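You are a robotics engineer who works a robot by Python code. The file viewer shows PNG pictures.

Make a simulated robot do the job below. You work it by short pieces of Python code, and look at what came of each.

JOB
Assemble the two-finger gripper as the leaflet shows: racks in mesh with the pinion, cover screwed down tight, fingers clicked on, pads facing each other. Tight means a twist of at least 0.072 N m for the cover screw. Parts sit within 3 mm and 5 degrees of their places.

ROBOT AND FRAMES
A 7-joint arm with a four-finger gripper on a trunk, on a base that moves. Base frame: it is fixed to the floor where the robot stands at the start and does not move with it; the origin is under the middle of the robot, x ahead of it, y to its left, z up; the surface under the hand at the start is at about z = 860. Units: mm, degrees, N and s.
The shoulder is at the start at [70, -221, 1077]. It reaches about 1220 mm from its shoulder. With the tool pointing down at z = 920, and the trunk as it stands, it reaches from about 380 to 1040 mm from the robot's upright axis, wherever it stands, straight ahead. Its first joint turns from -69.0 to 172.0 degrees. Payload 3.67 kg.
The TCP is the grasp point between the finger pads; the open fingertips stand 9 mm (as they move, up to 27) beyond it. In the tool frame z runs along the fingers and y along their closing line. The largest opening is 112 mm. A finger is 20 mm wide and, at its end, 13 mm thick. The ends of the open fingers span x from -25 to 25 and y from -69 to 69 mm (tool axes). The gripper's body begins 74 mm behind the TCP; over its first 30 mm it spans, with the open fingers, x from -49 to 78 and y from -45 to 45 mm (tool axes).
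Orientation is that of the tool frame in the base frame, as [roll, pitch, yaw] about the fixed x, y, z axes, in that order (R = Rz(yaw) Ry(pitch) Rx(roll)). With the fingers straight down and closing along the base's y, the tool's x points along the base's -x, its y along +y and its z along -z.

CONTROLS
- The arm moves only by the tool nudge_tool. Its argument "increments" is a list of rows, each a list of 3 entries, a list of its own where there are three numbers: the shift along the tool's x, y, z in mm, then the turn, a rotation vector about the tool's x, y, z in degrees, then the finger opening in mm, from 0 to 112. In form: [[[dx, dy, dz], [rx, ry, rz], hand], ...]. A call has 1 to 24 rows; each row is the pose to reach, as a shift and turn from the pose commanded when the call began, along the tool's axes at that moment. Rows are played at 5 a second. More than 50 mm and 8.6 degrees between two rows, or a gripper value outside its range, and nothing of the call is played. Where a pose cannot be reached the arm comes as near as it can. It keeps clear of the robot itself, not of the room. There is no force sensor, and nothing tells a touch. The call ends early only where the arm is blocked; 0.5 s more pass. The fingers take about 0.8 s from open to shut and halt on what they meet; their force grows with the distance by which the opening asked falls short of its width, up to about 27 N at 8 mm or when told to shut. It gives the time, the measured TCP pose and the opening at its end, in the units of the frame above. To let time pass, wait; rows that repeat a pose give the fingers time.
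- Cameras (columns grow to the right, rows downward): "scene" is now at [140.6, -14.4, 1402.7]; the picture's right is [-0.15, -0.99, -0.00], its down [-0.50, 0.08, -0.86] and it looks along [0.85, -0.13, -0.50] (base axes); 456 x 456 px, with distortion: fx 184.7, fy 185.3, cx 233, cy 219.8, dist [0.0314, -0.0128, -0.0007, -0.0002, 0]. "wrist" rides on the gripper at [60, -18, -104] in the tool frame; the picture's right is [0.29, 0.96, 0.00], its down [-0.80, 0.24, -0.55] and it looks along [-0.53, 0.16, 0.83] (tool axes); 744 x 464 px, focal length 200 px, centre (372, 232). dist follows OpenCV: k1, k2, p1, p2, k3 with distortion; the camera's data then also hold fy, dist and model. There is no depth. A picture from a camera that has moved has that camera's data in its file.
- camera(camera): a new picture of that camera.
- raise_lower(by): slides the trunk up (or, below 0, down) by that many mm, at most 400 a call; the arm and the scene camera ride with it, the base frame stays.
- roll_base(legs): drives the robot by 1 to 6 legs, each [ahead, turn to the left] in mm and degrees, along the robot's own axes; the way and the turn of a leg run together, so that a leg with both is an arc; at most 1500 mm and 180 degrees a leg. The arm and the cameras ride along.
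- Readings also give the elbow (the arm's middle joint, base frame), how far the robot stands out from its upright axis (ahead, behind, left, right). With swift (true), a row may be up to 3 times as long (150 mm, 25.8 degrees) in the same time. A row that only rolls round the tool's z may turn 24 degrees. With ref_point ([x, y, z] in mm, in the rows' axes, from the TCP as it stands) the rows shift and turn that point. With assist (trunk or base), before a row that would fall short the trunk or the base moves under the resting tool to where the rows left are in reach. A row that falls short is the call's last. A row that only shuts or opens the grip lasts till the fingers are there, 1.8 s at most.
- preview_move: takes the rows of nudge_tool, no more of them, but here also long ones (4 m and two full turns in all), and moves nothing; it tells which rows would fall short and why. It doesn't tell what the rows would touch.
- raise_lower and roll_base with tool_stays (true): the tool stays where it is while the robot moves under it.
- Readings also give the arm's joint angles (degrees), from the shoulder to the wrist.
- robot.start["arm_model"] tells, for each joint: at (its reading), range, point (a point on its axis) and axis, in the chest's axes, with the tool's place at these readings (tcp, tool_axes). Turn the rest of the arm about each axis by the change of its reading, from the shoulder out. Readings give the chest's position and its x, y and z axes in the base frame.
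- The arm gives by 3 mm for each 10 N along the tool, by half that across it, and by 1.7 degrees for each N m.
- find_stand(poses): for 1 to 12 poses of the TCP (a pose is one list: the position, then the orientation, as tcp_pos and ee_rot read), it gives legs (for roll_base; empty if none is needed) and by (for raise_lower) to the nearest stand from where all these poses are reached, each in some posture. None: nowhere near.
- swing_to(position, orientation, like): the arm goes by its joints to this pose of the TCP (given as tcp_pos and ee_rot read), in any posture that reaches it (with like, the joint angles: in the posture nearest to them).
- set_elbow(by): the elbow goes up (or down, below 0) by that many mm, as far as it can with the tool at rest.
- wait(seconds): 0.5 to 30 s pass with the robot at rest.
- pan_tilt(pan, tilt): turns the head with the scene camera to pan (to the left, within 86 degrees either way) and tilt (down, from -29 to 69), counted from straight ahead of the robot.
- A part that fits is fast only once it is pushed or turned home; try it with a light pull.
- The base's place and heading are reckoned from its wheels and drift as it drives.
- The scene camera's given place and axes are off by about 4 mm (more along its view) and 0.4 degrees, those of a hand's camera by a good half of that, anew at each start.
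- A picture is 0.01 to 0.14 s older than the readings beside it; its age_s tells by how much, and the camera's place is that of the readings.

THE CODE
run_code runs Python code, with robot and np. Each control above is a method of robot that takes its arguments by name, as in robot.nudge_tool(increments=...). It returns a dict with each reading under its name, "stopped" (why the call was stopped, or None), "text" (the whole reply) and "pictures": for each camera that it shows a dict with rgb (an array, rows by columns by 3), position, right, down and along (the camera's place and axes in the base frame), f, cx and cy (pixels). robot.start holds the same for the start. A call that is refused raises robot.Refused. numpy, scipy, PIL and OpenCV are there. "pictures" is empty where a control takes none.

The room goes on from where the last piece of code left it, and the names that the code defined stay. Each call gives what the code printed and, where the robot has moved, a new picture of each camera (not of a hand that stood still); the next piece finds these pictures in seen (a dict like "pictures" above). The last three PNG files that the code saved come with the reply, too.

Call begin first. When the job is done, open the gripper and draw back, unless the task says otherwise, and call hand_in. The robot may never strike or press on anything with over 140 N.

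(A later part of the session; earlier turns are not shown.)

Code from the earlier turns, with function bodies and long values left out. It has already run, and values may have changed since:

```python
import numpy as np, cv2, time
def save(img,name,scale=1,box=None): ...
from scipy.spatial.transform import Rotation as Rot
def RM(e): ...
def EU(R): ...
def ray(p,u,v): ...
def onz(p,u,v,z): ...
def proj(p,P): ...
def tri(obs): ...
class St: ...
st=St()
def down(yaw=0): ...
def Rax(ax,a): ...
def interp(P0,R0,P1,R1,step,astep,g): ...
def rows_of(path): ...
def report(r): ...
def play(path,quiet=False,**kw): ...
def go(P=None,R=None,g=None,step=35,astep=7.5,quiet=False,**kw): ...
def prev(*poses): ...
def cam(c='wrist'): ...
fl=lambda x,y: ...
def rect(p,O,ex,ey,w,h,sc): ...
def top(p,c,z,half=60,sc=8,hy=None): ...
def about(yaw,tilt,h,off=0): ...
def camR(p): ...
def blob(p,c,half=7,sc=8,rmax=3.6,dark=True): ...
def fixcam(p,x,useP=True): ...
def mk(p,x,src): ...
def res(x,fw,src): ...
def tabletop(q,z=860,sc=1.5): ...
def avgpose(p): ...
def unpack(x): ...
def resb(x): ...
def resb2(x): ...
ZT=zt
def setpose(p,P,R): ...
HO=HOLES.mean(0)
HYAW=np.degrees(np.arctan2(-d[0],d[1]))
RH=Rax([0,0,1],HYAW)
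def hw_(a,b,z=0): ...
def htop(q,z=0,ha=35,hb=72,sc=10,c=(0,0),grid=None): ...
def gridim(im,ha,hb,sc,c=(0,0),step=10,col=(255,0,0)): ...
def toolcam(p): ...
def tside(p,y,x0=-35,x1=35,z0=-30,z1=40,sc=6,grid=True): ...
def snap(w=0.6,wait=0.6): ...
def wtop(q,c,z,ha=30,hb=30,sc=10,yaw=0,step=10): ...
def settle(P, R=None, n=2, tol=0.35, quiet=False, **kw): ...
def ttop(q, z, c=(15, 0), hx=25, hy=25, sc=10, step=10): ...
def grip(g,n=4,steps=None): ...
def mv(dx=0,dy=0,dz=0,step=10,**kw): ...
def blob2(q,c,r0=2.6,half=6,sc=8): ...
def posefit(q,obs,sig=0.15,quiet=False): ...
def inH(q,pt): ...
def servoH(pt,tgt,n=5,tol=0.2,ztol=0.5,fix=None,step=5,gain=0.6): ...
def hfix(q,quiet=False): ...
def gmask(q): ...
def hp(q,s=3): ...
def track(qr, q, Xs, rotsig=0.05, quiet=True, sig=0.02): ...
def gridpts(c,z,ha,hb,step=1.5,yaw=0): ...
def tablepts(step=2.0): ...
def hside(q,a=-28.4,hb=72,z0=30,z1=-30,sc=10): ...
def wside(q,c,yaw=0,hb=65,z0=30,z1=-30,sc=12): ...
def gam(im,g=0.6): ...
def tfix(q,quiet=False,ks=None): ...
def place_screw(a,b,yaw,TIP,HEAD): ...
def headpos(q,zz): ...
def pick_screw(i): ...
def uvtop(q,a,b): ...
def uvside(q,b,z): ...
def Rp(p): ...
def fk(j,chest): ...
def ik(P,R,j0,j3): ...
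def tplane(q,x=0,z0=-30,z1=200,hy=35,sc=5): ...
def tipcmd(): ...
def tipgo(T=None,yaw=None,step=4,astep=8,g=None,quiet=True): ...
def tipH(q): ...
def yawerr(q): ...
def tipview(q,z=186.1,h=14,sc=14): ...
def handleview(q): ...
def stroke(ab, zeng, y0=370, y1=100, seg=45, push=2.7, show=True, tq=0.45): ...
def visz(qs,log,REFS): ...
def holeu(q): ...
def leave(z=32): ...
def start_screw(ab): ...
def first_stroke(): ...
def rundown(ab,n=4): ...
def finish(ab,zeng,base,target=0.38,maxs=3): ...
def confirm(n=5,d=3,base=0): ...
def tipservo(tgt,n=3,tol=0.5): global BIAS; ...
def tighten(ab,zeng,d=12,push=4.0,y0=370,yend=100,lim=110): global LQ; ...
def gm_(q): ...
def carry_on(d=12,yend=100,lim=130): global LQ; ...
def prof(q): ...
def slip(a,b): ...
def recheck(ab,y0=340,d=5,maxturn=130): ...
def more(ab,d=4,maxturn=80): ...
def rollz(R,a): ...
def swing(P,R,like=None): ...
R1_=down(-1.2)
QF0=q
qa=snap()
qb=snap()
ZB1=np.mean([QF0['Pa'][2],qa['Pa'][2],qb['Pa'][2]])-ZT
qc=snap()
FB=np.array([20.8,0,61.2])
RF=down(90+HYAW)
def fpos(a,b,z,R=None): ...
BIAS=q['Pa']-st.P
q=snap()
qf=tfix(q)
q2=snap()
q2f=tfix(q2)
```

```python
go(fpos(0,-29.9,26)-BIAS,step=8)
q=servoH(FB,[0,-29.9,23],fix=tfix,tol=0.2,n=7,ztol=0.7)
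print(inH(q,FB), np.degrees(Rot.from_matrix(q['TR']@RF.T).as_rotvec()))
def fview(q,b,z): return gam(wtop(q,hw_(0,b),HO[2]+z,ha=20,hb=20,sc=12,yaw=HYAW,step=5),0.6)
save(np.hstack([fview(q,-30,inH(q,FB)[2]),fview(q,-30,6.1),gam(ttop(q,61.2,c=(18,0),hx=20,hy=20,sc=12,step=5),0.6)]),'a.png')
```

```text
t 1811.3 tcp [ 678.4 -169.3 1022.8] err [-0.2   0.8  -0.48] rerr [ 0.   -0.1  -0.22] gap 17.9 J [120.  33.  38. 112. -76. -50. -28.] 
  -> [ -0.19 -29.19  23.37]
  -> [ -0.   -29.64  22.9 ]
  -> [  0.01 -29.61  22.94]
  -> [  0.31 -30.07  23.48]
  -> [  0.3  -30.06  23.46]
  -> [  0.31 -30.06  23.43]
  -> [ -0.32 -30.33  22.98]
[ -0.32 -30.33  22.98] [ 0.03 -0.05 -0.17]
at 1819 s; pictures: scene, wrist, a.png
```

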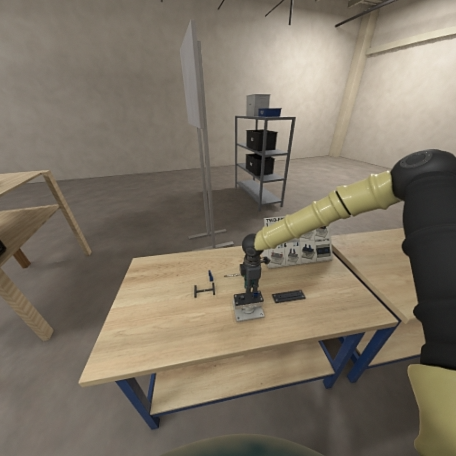

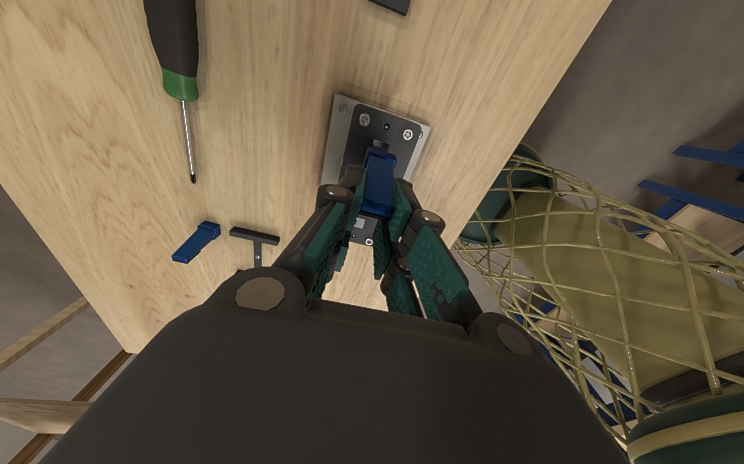

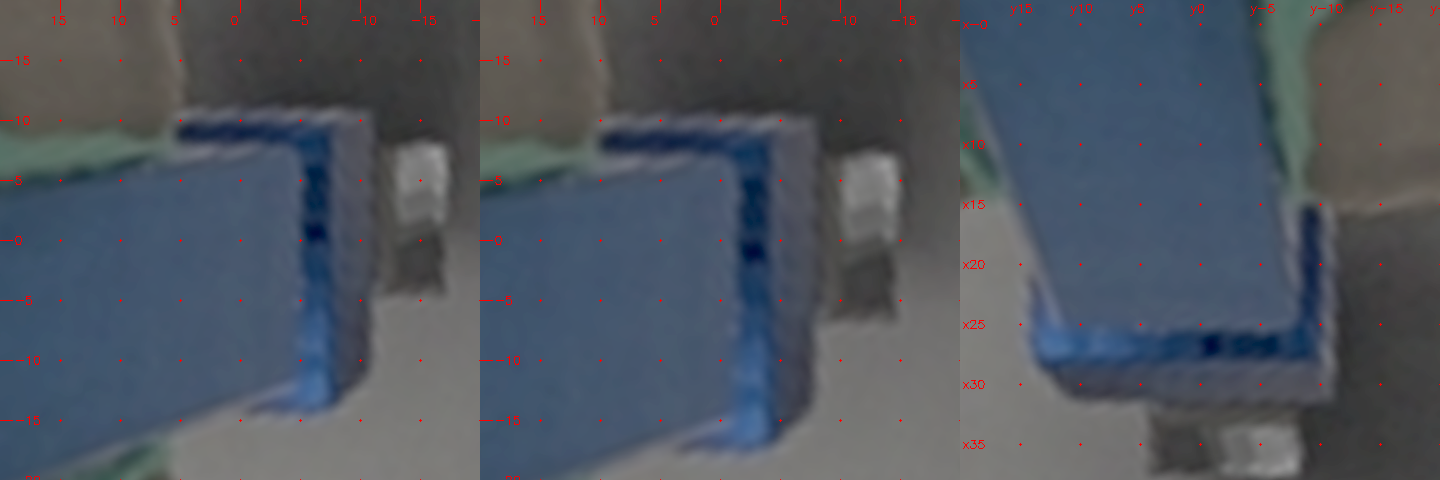

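```python
def descend(q,tgt,zs,lagmax=2.0,views=None):
    off=inH(q,FB)-RH.T@(st.P+st.R@FB-HO)
    for z in zs:
        go(hw_(*(np.array([tgt[0],tgt[1],z])-off))-st.R@FB,step=2,quiet=True)
        q=tfix(snap(),quiet=True); h=inH(q,FB)
        print(z,h,'lag %.2f'%(h[2]-z),np.degrees(Rot.from_matrix(q['TR']@st.R.T).as_rotvec()),q['g'])
        if views is not None: views.append(q)
        if h[2]-z>lagmax: break
    return q,off
VS=[]
q,off1=descend(q,(0,-29.95),[21,19.5,18,16.5,15,13.5,12],views=VS)
save(np.hstack([gam(ttop(x,61.2,c=(22,0),hx=20,hy=16,sc=10,step=5),0.6) for x in VS[-6:]]),'a.png')
```

```text
21 [  0.21 -29.42  21.3 ] lag 0.30 [-0.04 -0.11 -0.2 ] 17.9
19.5 [ -0.1  -29.15  19.34] lag -0.16 [-0.   -0.17 -0.18] 17.9
18 [ -0.1  -29.24  17.94] lag -0.06 [-0.01 -0.08 -0.16] 17.9
16.5 [  0.28 -29.12  16.  ] lag -0.50 [-0.   -0.08 -0.17] 17.9
15 [  0.59 -29.58  14.47] lag -0.53 [-0.01 -0.04 -0.2 ] 17.9
13.5 [ -0.24 -29.81  13.05] lag -0.45 [ 0.   -0.11 -0.16] 17.9
12 [ -0.56 -28.55  12.06] lag 0.06 [-0.06 -0.12 -0.17] 17.9
at 1827 s; pictures: scene, wrist, a.png
```

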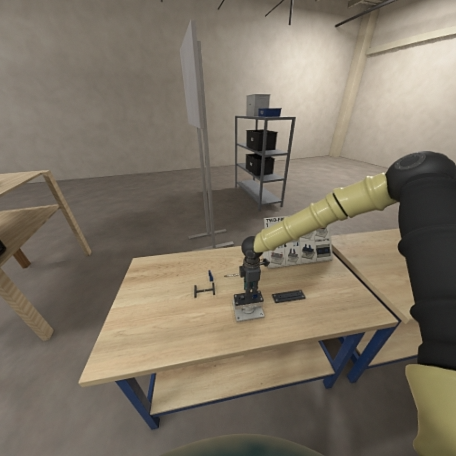

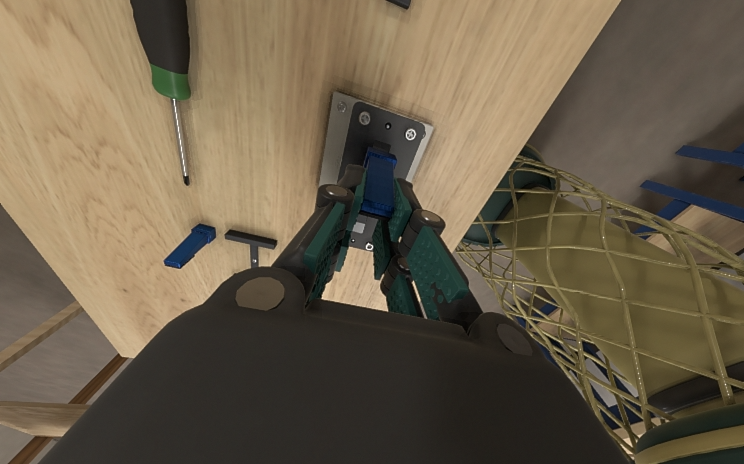

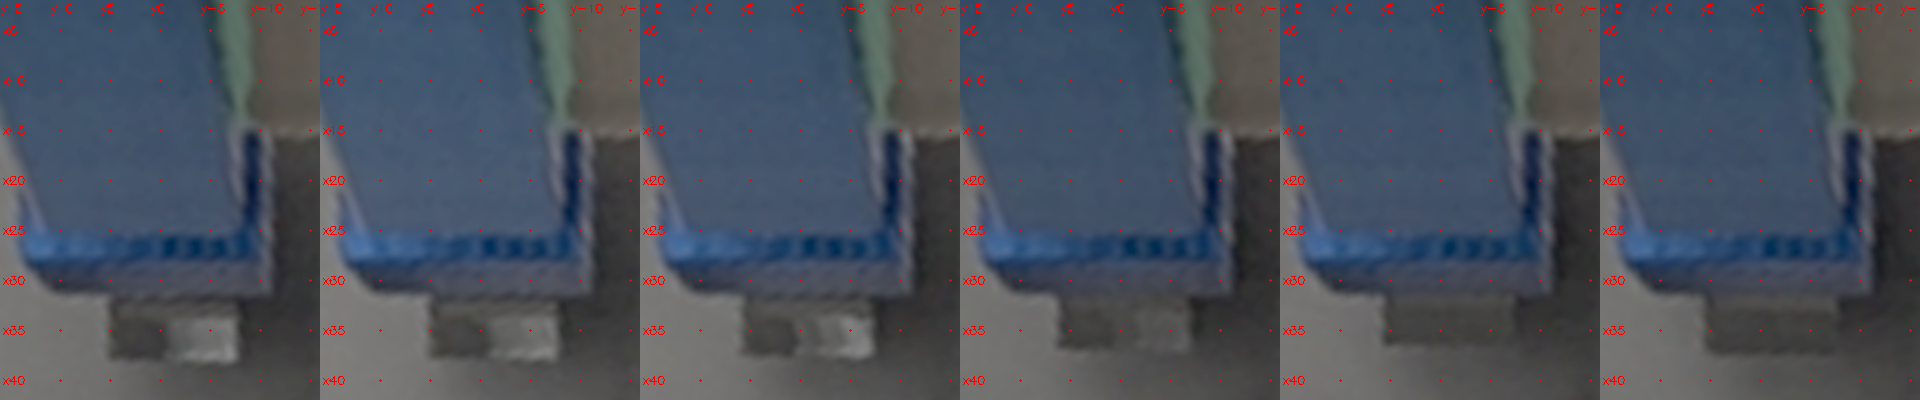

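```python
def descend2(off,tgt,zs,lagmax=2.0,views=None):
    for z in zs:
        go(hw_(*(np.array([tgt[0],tgt[1],z])-off))-st.R@FB,step=2,quiet=True)
        q=tfix(snap(),quiet=True); h=inH(q,FB)
        print(z,h,'lag %.2f'%(h[2]-z),np.degrees(Rot.from_matrix(q['TR']@st.R.T).as_rotvec()),q['g'])
        if views is not None: views.append(q)
        if h[2]-z>lagmax: break
    return q
off1=off1+[0,0.7,0]
VS=[]
q=descend2(off1,(0,-30.0),[11,10,9,8,7,6,5,4,3,2],lagmax=3.5,views=VS)
save(np.hstack([gam(ttop(x,61.2,c=(22,0),hx=20,hy=16,sc=10,step=5),0.6) for x in VS[-6:]]),'a.png')
```

```text
11 [ -0.36 -29.94  10.57] lag -0.43 [-0.01 -0.07 -0.16] 17.9
10 [ -0.14 -29.34  10.13] lag 0.13 [-0.02 -0.16 -0.17] 17.9
9 [  0.01 -29.81   9.68] lag 0.68 [-0.02 -0.16 -0.18] 17.9
8 [ -0.53 -30.08   8.16] lag 0.16 [ 0.06 -0.08 -0.14] 17.9
7 [ -0.08 -30.     7.12] lag 0.12 [ 0.02 -0.11 -0.2 ] 17.9
6 [  0.11 -29.47   7.32] lag 1.32 [ 0.02 -0.12 -0.2 ] 17.9
5 [  0.11 -29.5    7.3 ] lag 2.30 [-0.05 -0.15 -0.17] 17.9
4 [  0.14 -29.53   7.31] lag 3.31 [-0.07 -0.16 -0.17] 17.9
3 [  0.06 -29.51   7.3 ] lag 4.30 [-0.05 -0.22 -0.17] 17.9
at 1836 s; pictures: scene, wrist, a.png
```

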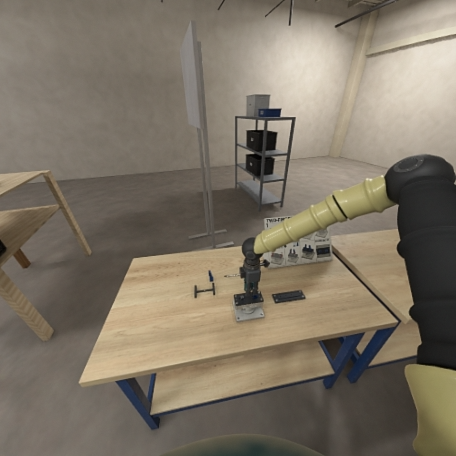

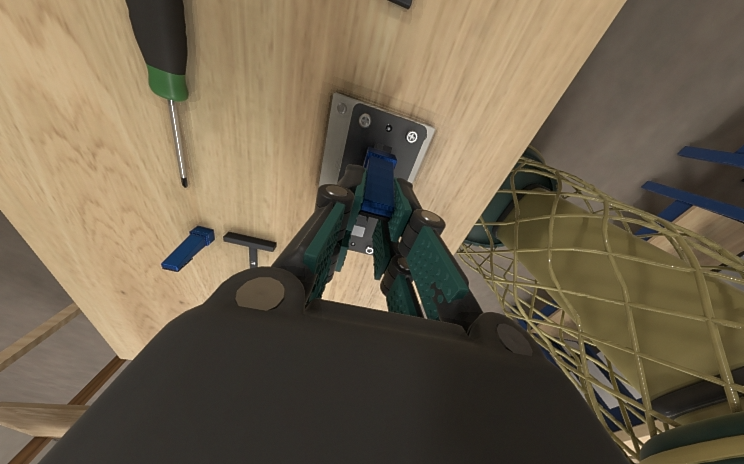

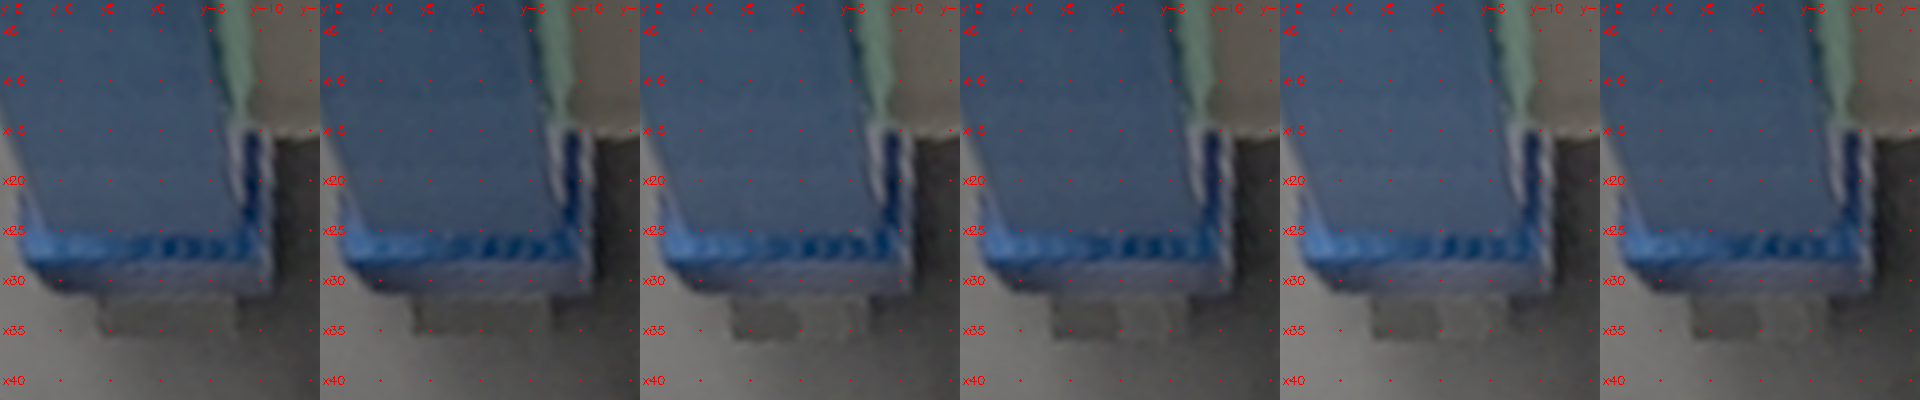

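```python
VS=[]
q=descend2(off1,(0,-30.0),[1.5,0.5,-0.5],lagmax=9,views=VS)
print('pull')
q=descend2(off1,(0,-30.0),[4,7,8,9,9.7],lagmax=99,views=VS)
save(np.hstack([gam(ttop(x,61.2,c=(22,0),hx=20,hy=16,sc=10,step=5),0.6) for x in VS[-6:]]),'a.png')
```

```text
1.5 [  0.11 -29.47   7.25] lag 5.75 [-0.12 -0.3  -0.07] 17.9
track failed
0.5 [  0.71 -30.49   4.84] lag 4.34 [-0.21 -0.33 -0.12] 17.9
track failed
-0.5 [  0.79 -30.69   4.3 ] lag 4.80 [-0.49 -0.36 -0.21] 17.9
pull
4 [ -0.09 -29.87   7.31] lag 3.31 [-0.23 -0.33 -0.14] 17.9
7 [ -0.44 -29.94   7.31] lag 0.31 [-0.12 -0.21 -0.16] 17.9
8 [ -0.28 -30.55   7.36] lag -0.64 [ 0.05 -0.15 -0.18] 17.9
9 [ -0.06 -31.01   7.85] lag -1.15 [-0.08 -0.1  -0.15] 17.9
9.7 [ -0.09 -30.91   7.84] lag -1.86 [-0.08 -0.1  -0.14] 17.9
at 1846 s; pictures: scene, wrist, a.png
```

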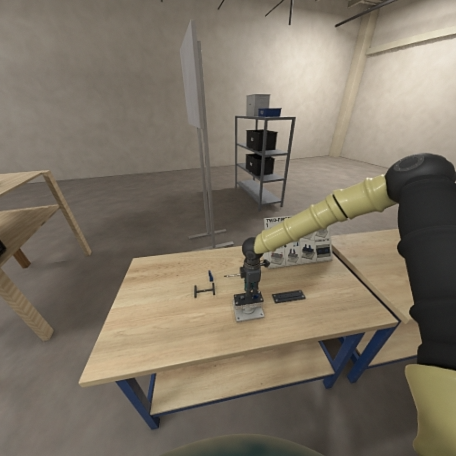

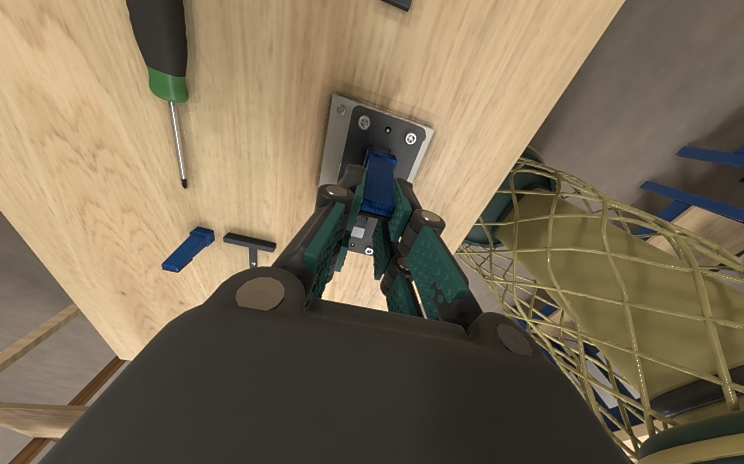

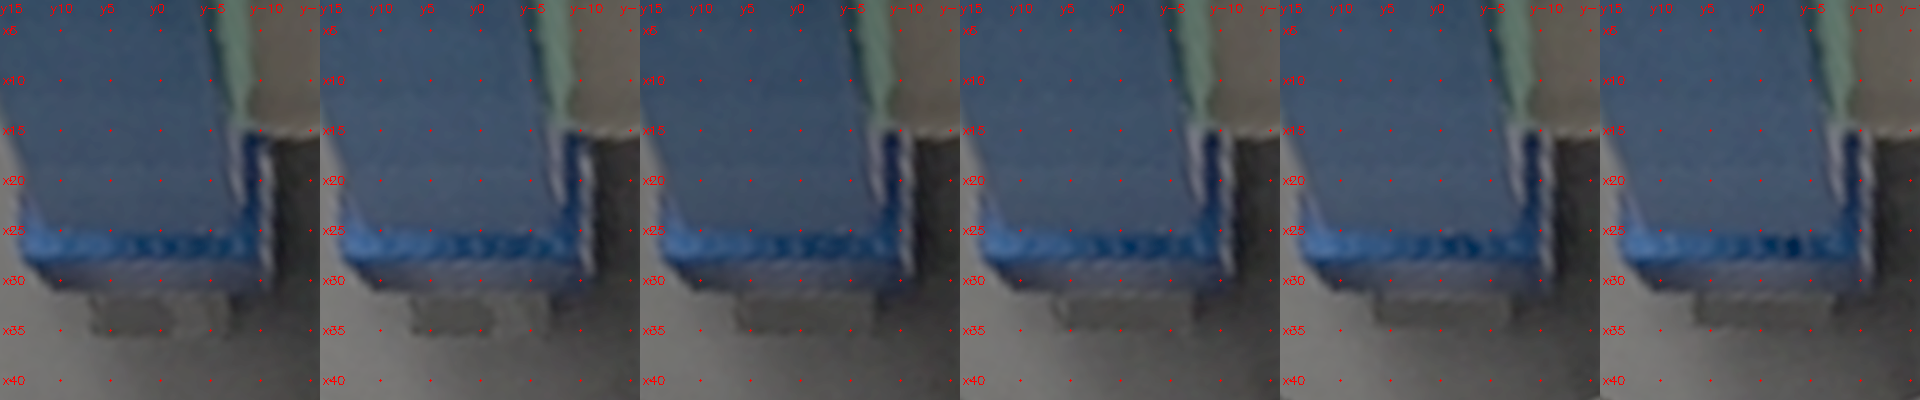

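```python
q=descend2(off1,(0,-29.6),[7.2],lagmax=99)
h=inH(q,FB)
if abs(h[1]+30.1)>0.5:
    go(st.P+RH@[0,(-30.1-h[1])*0.8,0],quiet=True); q=tfix(snap(),quiet=True); print(inH(q,FB))
grip(22,steps=[11,15,18.5],n=3); grip(36,steps=[28],n=3)
q=tfix(snap(),quiet=True); save(gam(q['rgb'],0.7),'c.png',4,box=(260,60,500,280))
mv(dz=45,step=10)
go(st.P+RH@[0,25,0]); q=tfix(snap(),quiet=True)
save(np.hstack([gam(wtop(q,hw_(0,0),HO[2]+z,ha=25,hb=65,sc=7,yaw=HYAW,step=10),0.6) for z in (20,7.3)]),'a.png')
```

```text
7.2 [ -0.41 -30.06   7.35] lag 0.15 [ 0.07 -0.13 -0.18] 17.9
t 1848.4 tcp [ 678.8 -169.2 1004.6] err [-0.1   1.37 -0.11] rerr [-0.2  -0.1  -0.02] gap 22.2 J [118.  32.  37. 112. -77. -49. -27.] 
t 1849.8 tcp [ 678.1 -169.9 1004.8] err [-0.8   0.67  0.09] rerr [-0.1  -0.1  -0.02] gap 36.5 J [118.  32.  37. 112. -78. -49. -27.] 
t 1852.0 tcp [ 677.3 -170.5 1051.3] err [-1.6   0.07  1.59] rerr [-0.1  -0.1  -0.02] gap 36.5 J [122.  33.  38. 113. -74. -52. -29.] 
t 1853.3 tcp [ 679.1 -143.  1049.1] err [ 0.6   2.57 -0.61] rerr [-0.1  -0.   -0.02] gap 36.5 J [121.  31.  40. 112. -74. -52. -27.]
at 1854 s; pictures: scene, wrist, c.png, a.png
```

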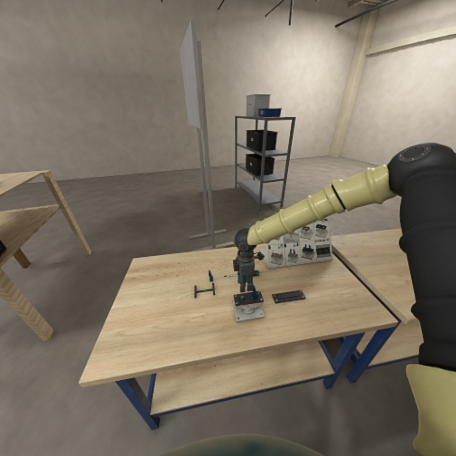

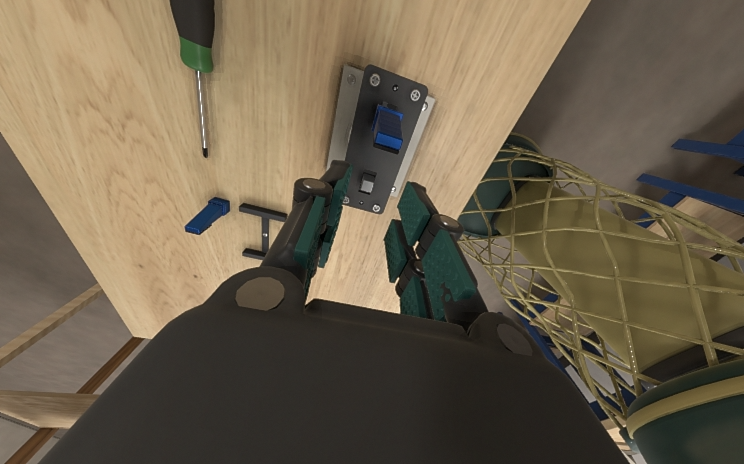

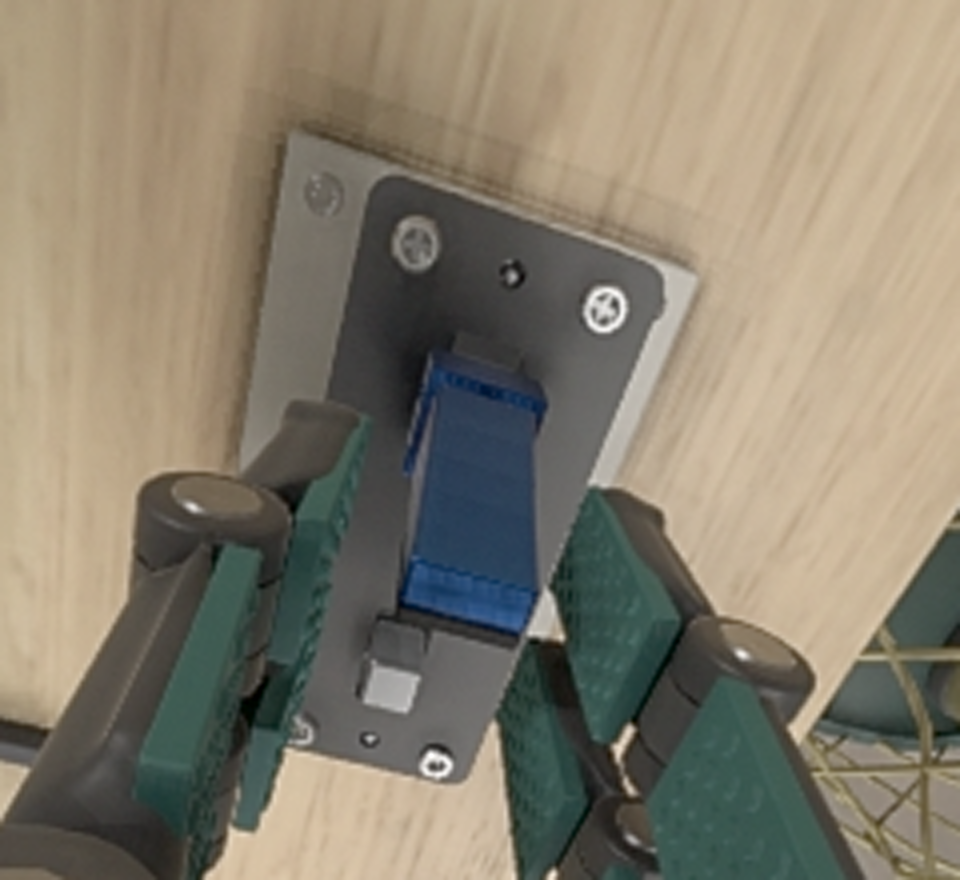

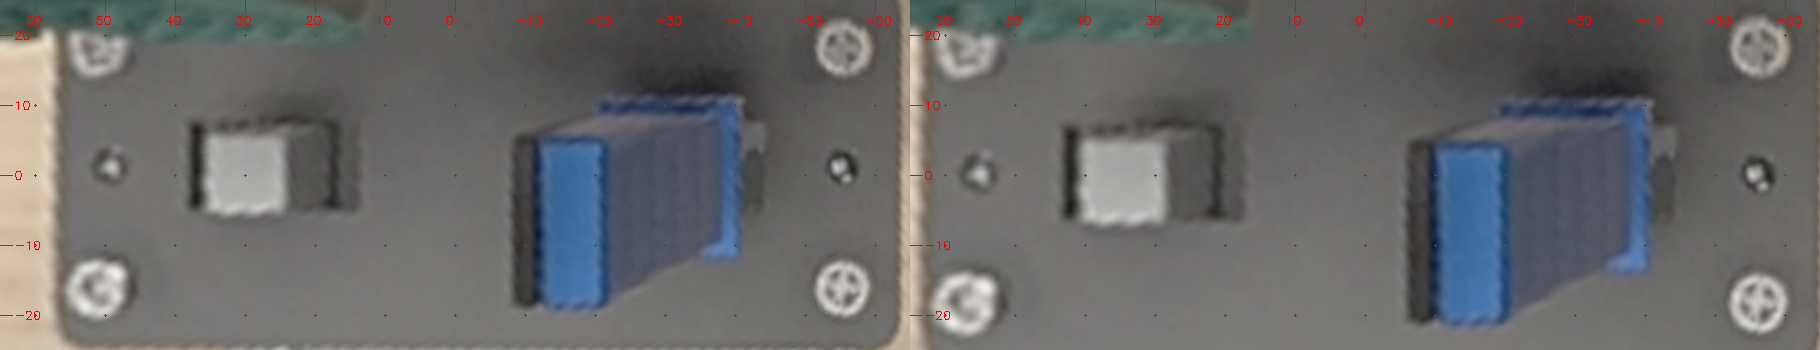

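```python
go([700,-140,1075],step=25)
go([840,-30,1040],down(45),g=50,step=25,astep=8)
FV=[]
for P,yw in (((925,5,975),0),((915,-30,975),-45),((892,-40,975),-90)):
    go(P,down(yw),g=50,step=25,astep=8)
    q=snap(); BIAS=q['Pa']-st.P; FV.append(snap())
save(np.hstack([gam(wtop(q,(892,-3),ZT,ha=30,hb=30,sc=10),0.7) for q in FV]),'a.png')
save(np.hstack([gam(wtop(q,(892,-3),ZT+66,ha=30,hb=30,sc=10),0.7) for q in FV]),'b.png')
```

```text
t 1855.4 tcp [ 698.8 -139.7 1074.7] err [-1.2  0.3 -0.3] rerr [-0.1  -0.1  -0.02] gap 36.5 J [122.  31.  41. 110. -71. -54. -30.] 
t 1857.5 tcp [ 839.8  -30.7 1040.2] err [-0.2 -0.7  0.2] rerr [ 0.07  0.21 -0.  ] gap 50.5 J [112.  13.  42.  83. -57. -55.   4.] 
t 1859.3 tcp [924.6   4.7 975.9] err [-0.4 -0.3  0.9] rerr [-0.  -0.2  0. ] gap 50.5 J [103.   3.  38.  61. -47. -56.  38.] 
t 1862.6 tcp [914.7 -30.3 973.6] err [-0.3 -0.3 -1.4] rerr [ 0.07 -0.07 -0.1 ] gap 50.5 J [107.   3.  30.  66. -39. -51.  79.] 
t 1865.5 tcp [890.5 -40.2 976. ] err [-1.5 -0.2  1. ] rerr [ 0.1 -0.2  0.1] gap 50.5 J [112.  -1.  21.  72. -28. -45. 119.]
at 1867 s; pictures: scene, wrist, a.png, b.png
```

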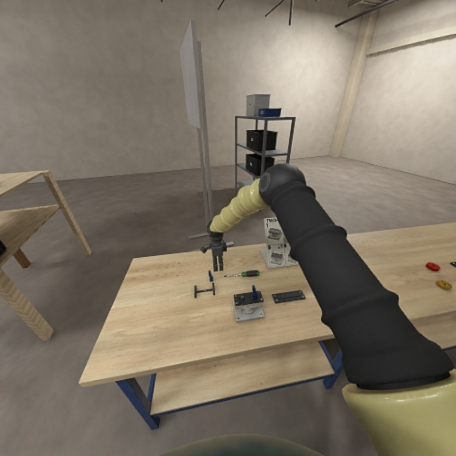

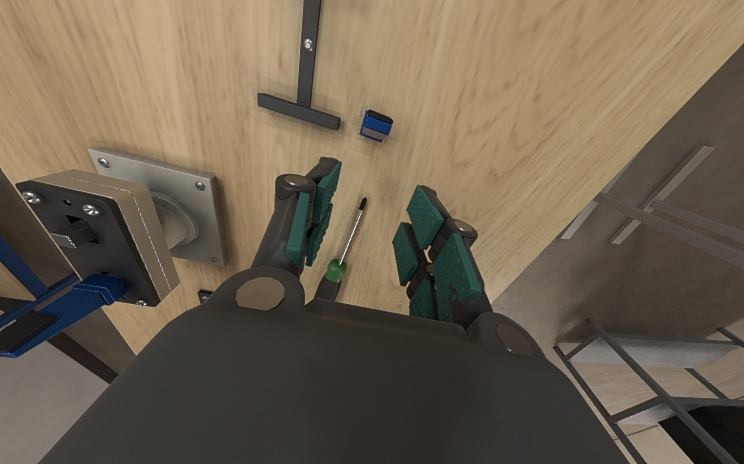

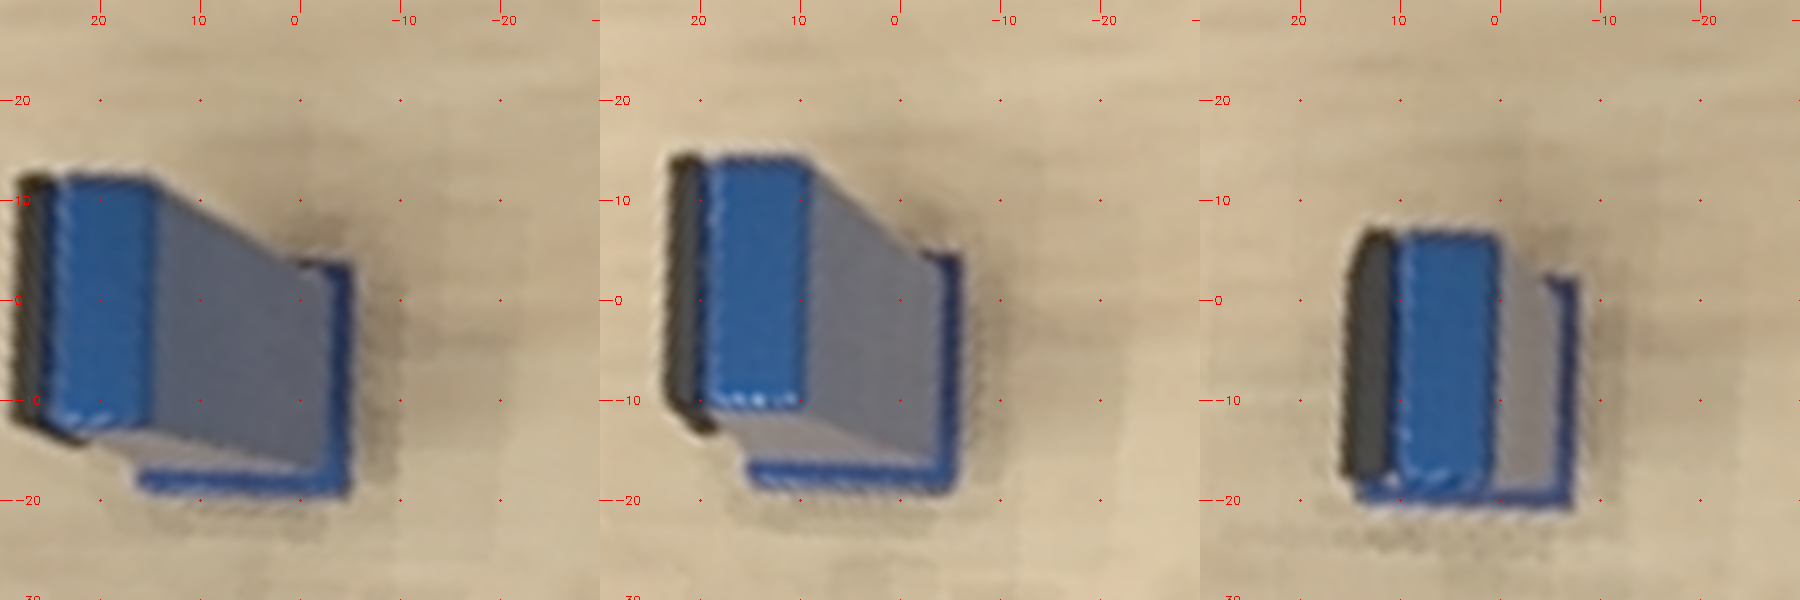

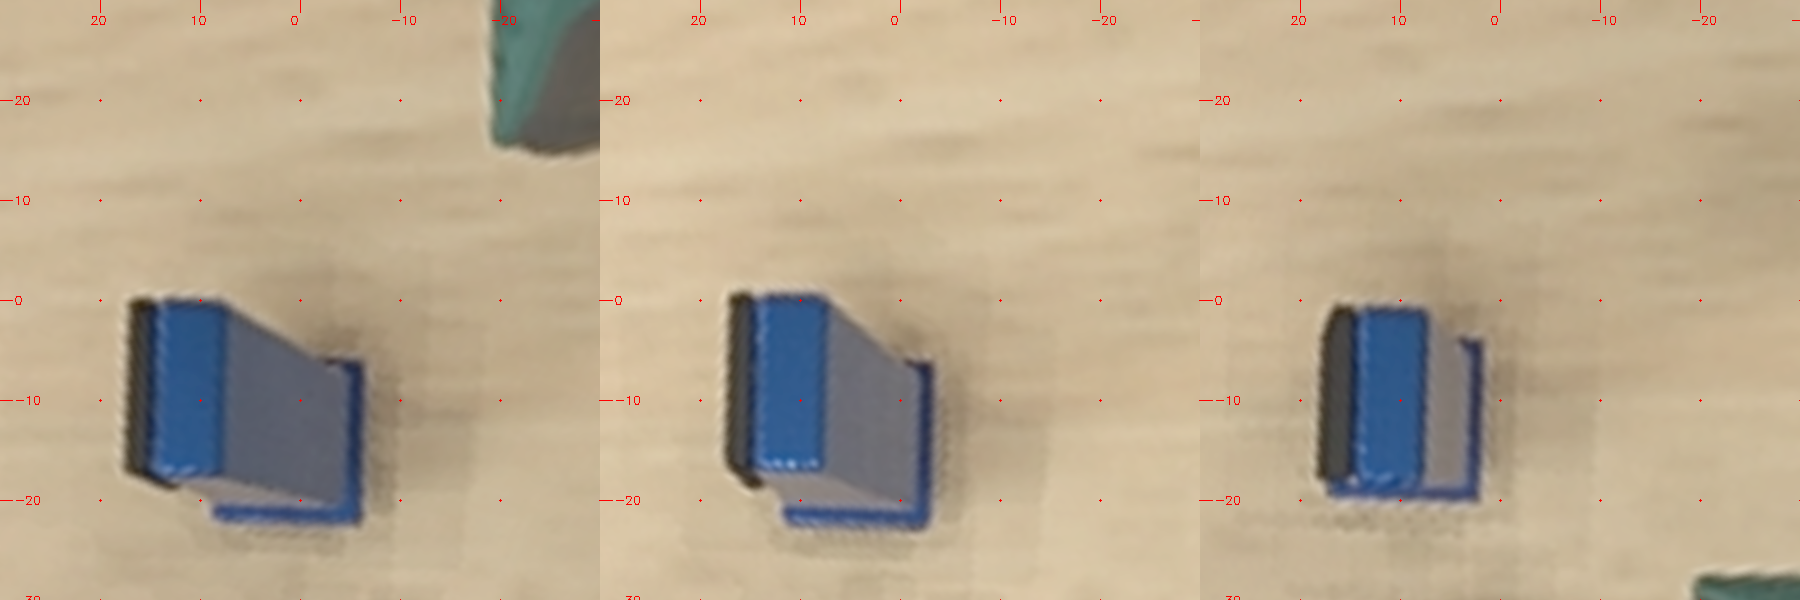

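```python
R2_=down(-91.3)
go(np.array([882.6,-9,965])-BIAS,R2_,g=36,step=15)
q=snap(); a0=gam(ttop(q,q['TP'][2]-(ZT+65.5),sc=12,step=5),0.7)
go(np.array([882.6,-9,921.5])-BIAS,step=8)
q=settle([882.6,-9,921.5]); QF0=q
save(np.hstack([a0,gam(ttop(q,q['TP'][2]-(ZT+65.5),sc=12,step=5),0.7),gam(ttop(q,q['TP'][2]-(ZT),c=(15,0),sc=12,step=5),0.7)]),'b.png')
save(gam(q['rgb'],0.7),'c.png',4,box=(280,100,480,300))
```

```text
t 1868.2 tcp [881.9  -6.6 964.9] err [-1.31  1.95 -0.13] rerr [ 0.1 -0.1  0.1] gap 36.5 J [111.  -4.  21.  71. -27. -44. 122.] 
t 1870.5 tcp [883.1  -7.4 922.8] err [-0.11  1.15  1.27] rerr [ 0.1 -0.1  0.1] gap 36.5 J [108.  -4.  20.  69. -27. -43. 122.] 
at [882.46  -9.45 922.27] err [-0.14 -0.45  0.77] cmd [883.09  -9.73 921.71] g 36.5
at 1874 s; pictures: scene, wrist, b.png, c.png
```

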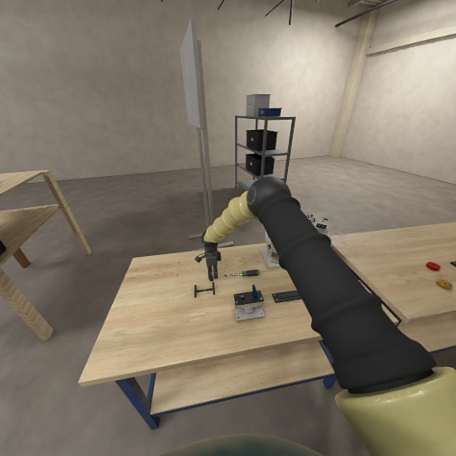

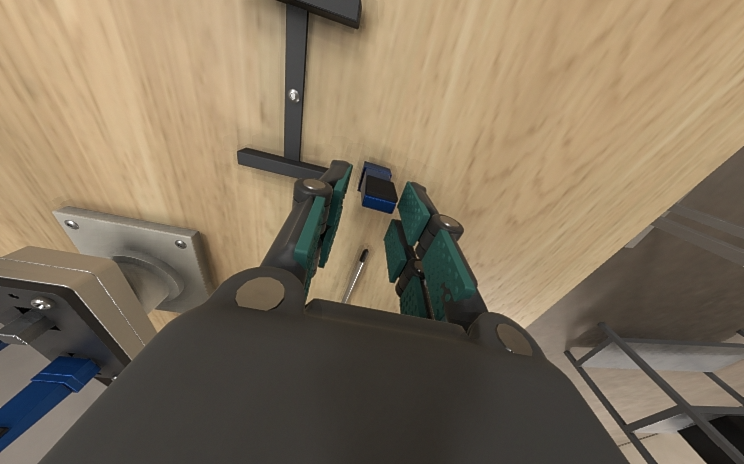

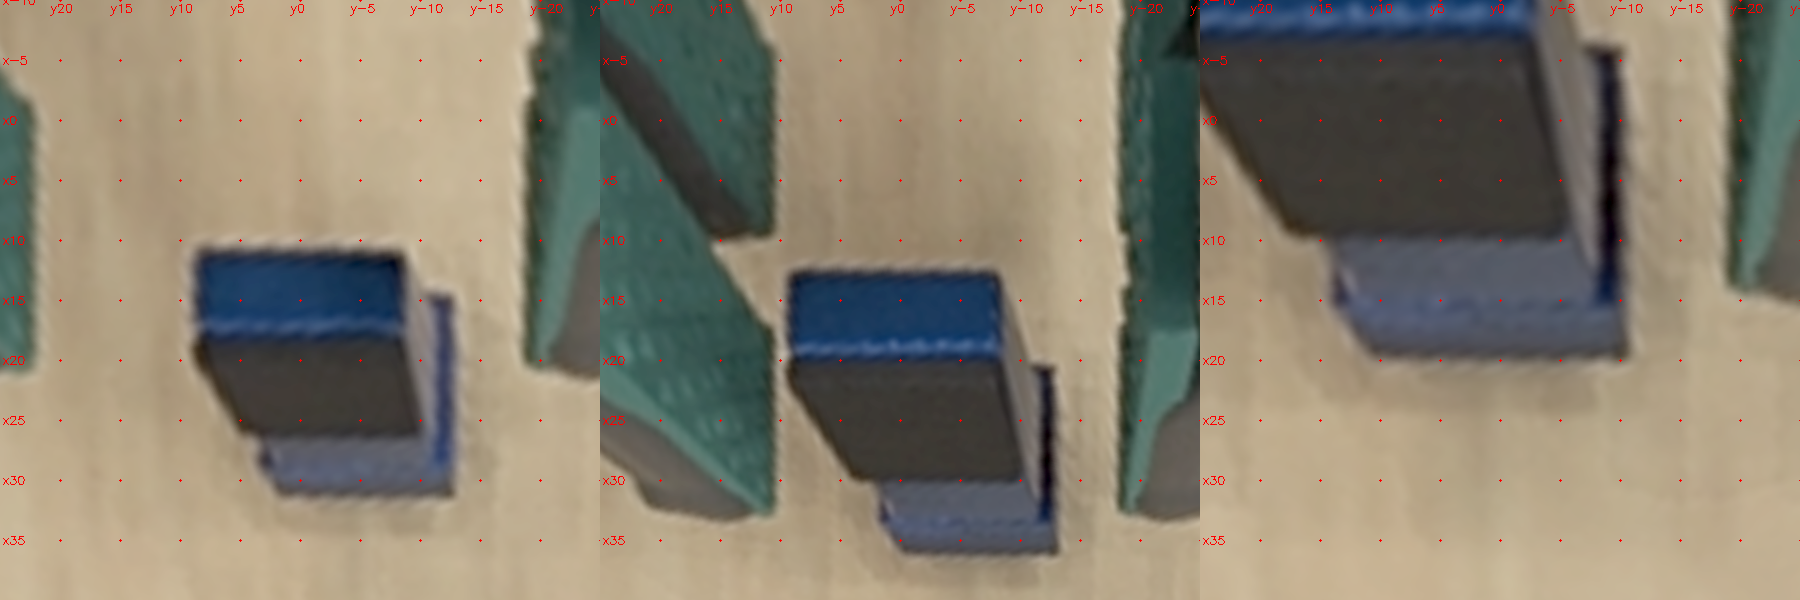

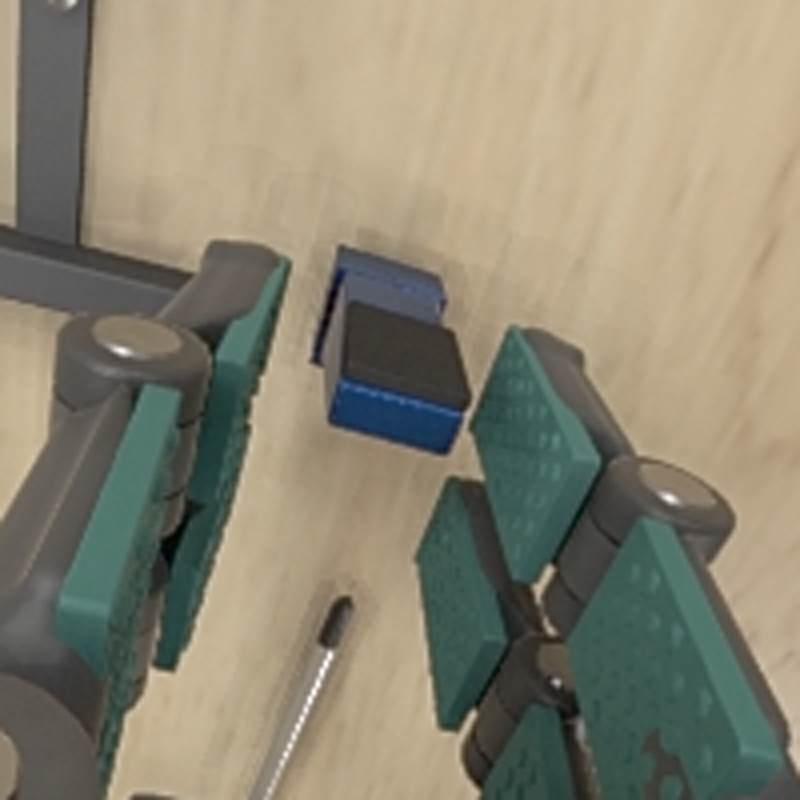

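```python
grip(19,steps=[31,27,23],n=3); qa=snap()
grip(6,steps=[15,11],n=4); qb=snap()
ZB2=np.mean([QF0['Pa'][2],qa['Pa'][2],qb['Pa'][2]])-ZT; print('bottom at tool z',ZB2)
mv(dz=8,step=4); mv(dz=30,step=15); qc=snap()
save(np.hstack([gam(ttop(x,ZB2,c=(10,0),hx=20,hy=20,sc=12,step=5),0.7) for x in (QF0,qa,qb,qc)]),'a.png')
save(gam(qc['rgb'],0.7),'c.png',4,box=(280,100,480,300))
```

```text
t 1875.7 tcp [881.9  -8.6 923.5] err [-1.19  1.13  1.79] rerr [ 0.1 -0.1  0.1] gap 19.0 J [108.  -4.  20.  70. -27. -43. 122.] 
t 1878.1 tcp [883.2  -8.7 921.8] err [0.11 1.03 0.09] rerr [ 0.2 -0.1  0.1] gap 18.0 J [108.  -4.  20.  69. -27. -43. 122.] 
bottom at tool z 62.202208783229935
t 1879.4 tcp [882.6 -10.3 929.8] err [-0.49 -0.57  0.09] rerr [ 0.1 -0.1  0.1] gap 18.0 J [109.  -4.  20.  70. -27. -43. 122.] 
t 1880.3 tcp [882.3  -8.1 959.2] err [-0.79  1.63 -0.51] rerr [ 0.2 -0.   0.1] gap 18.0 J [111.  -3.  21.  71. -27. -44. 122.]
at 1881 s; pictures: scene, wrist, a.png, c.png
```

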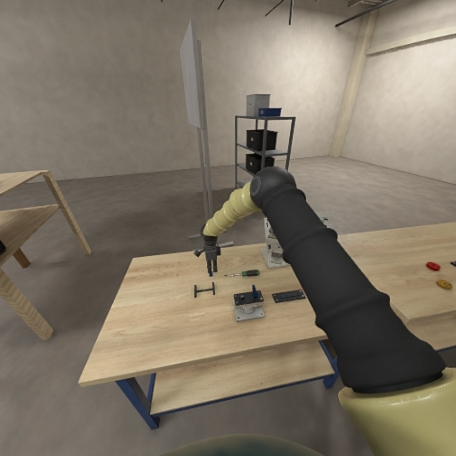

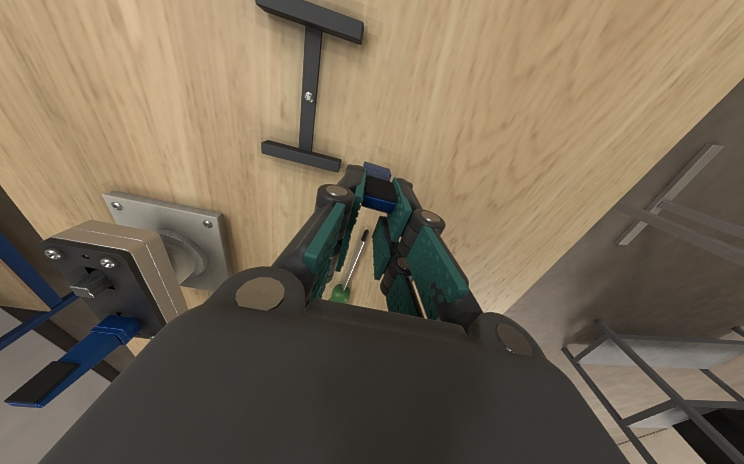

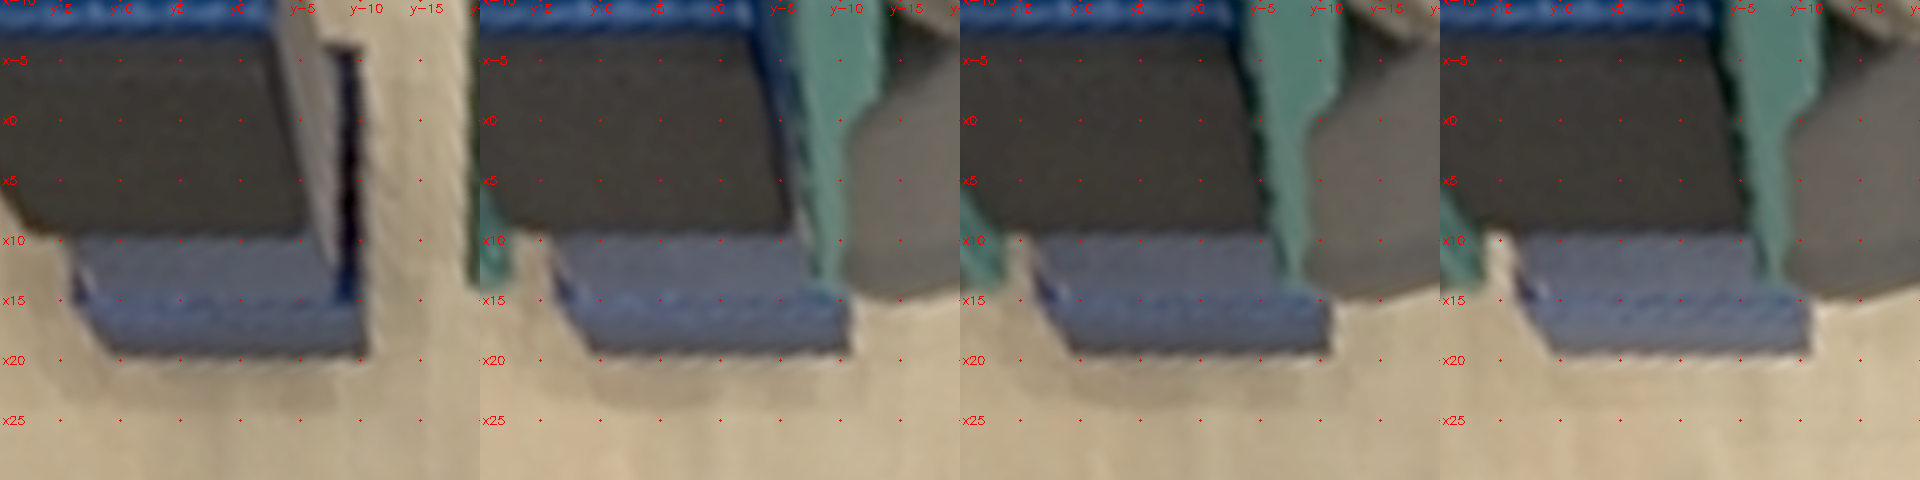

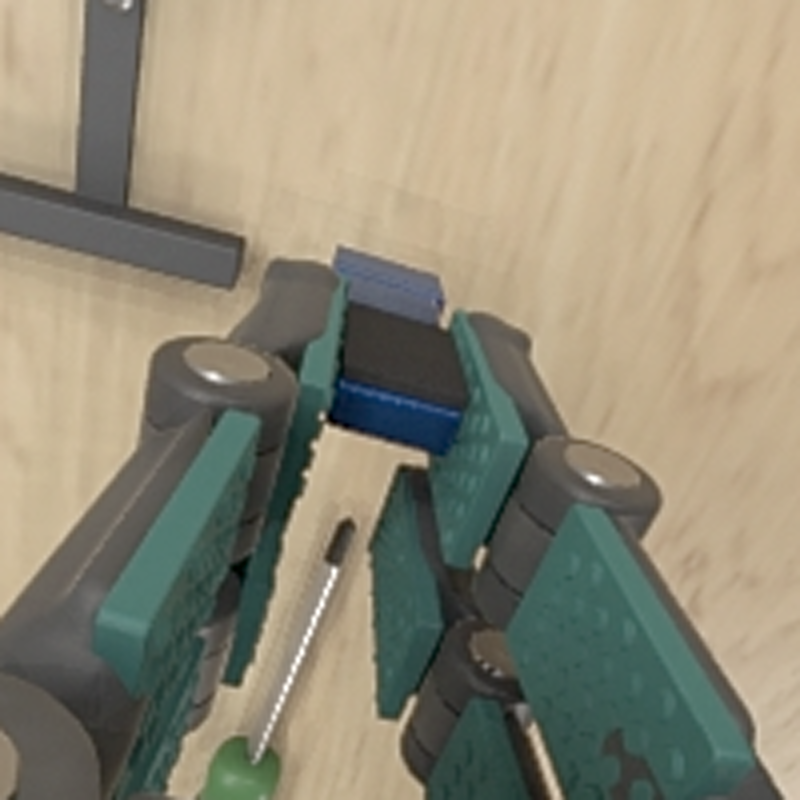

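```python
FB=np.array([9.0,-0.1,62.0])
go([870,-10,1080],step=25)
go([790,-50,1090],down(0),step=25,astep=7)
go(fpos(0.3,52,90),RF,step=25,astep=7)
go(fpos(0.3,52,50),step=15)
q=snap(); BIAS=q['Pa']-st.P; q=snap(); print(inH(q,FB)); qf=tfix(q); print(inH(qf,FB))
go(fpos(0.3,50,28)-BIAS,step=10); q2=snap(); print(inH(q2,FB)); q2f=tfix(q2); print(inH(q2f,FB))
save(np.hstack([gam(wtop(x,hw_(0,30),HO[2]+20,ha=20,hb=25,sc=16,yaw=HYAW,step=5),0.6) for x in (qf,q2f)]),'a.png')
save(gam(q2['rgb'],0.7),'c.png',4,box=(260,20,500,260))
```

```text
t 1882.3 tcp [ 869.9   -7.6 1081.1] err [-0.1  2.4  1.1] rerr [ 0.1 -0.1  0.1] gap 18.0 J [121.  -1.  24.  77. -26. -49. 123.] 
t 1885.5 tcp [ 788.9  -48.7 1089. ] err [-1.1  1.3 -1. ] rerr [ 0.2  0.2 -0. ] gap 18.0 J [122.  14.  37.  93. -52. -51.  50.] 
t 1888.5 tcp [ 679.  -100.5 1089.7] err [ 0.99 -0.15  1.03] rerr [ 0.2   0.   -0.12] gap 18.0 J [122.  29.  44. 112. -71. -55. -25.] 
t 1889.5 tcp [ 677.6  -98.2 1049.4] err [-0.41  2.15  0.73] rerr [ 0.1   0.   -0.22] gap 18.0 J [119.  28.  43. 112. -74. -52. -24.] 
[-0.24 53.39 50.99]
  track [-0.18 -0.04 -0.57  0.   -0.    0.02] 3510
  track [-0.16  0.3  -0.58  0.01 -0.    0.02] 2864
  track [-0.09 -0.15 -0.52  0.    0.   -0.  ] 3291
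[-0.38 53.43 50.43]
t 1891.6 tcp [ 678.3 -102.3 1025.7] err [-0.31  1.28  0.03] rerr [ 0.1   0.1  -0.22] gap 18.0 J [117.  27.  42. 111. -76. -51. -23.] 
[ 0.4  50.03 27.61]
  track [-0.09  0.39 -0.01  0.   -0.    0.01] 3313
  track [-0.12  0.23 -0.26  0.   -0.    0.01] 2717
  track [-0.1   0.13 -0.13  0.    0.    0.  ] 3064
[ 0.3  50.28 27.48]
at 1892 s; pictures: scene, wrist, a.png, c.png
```

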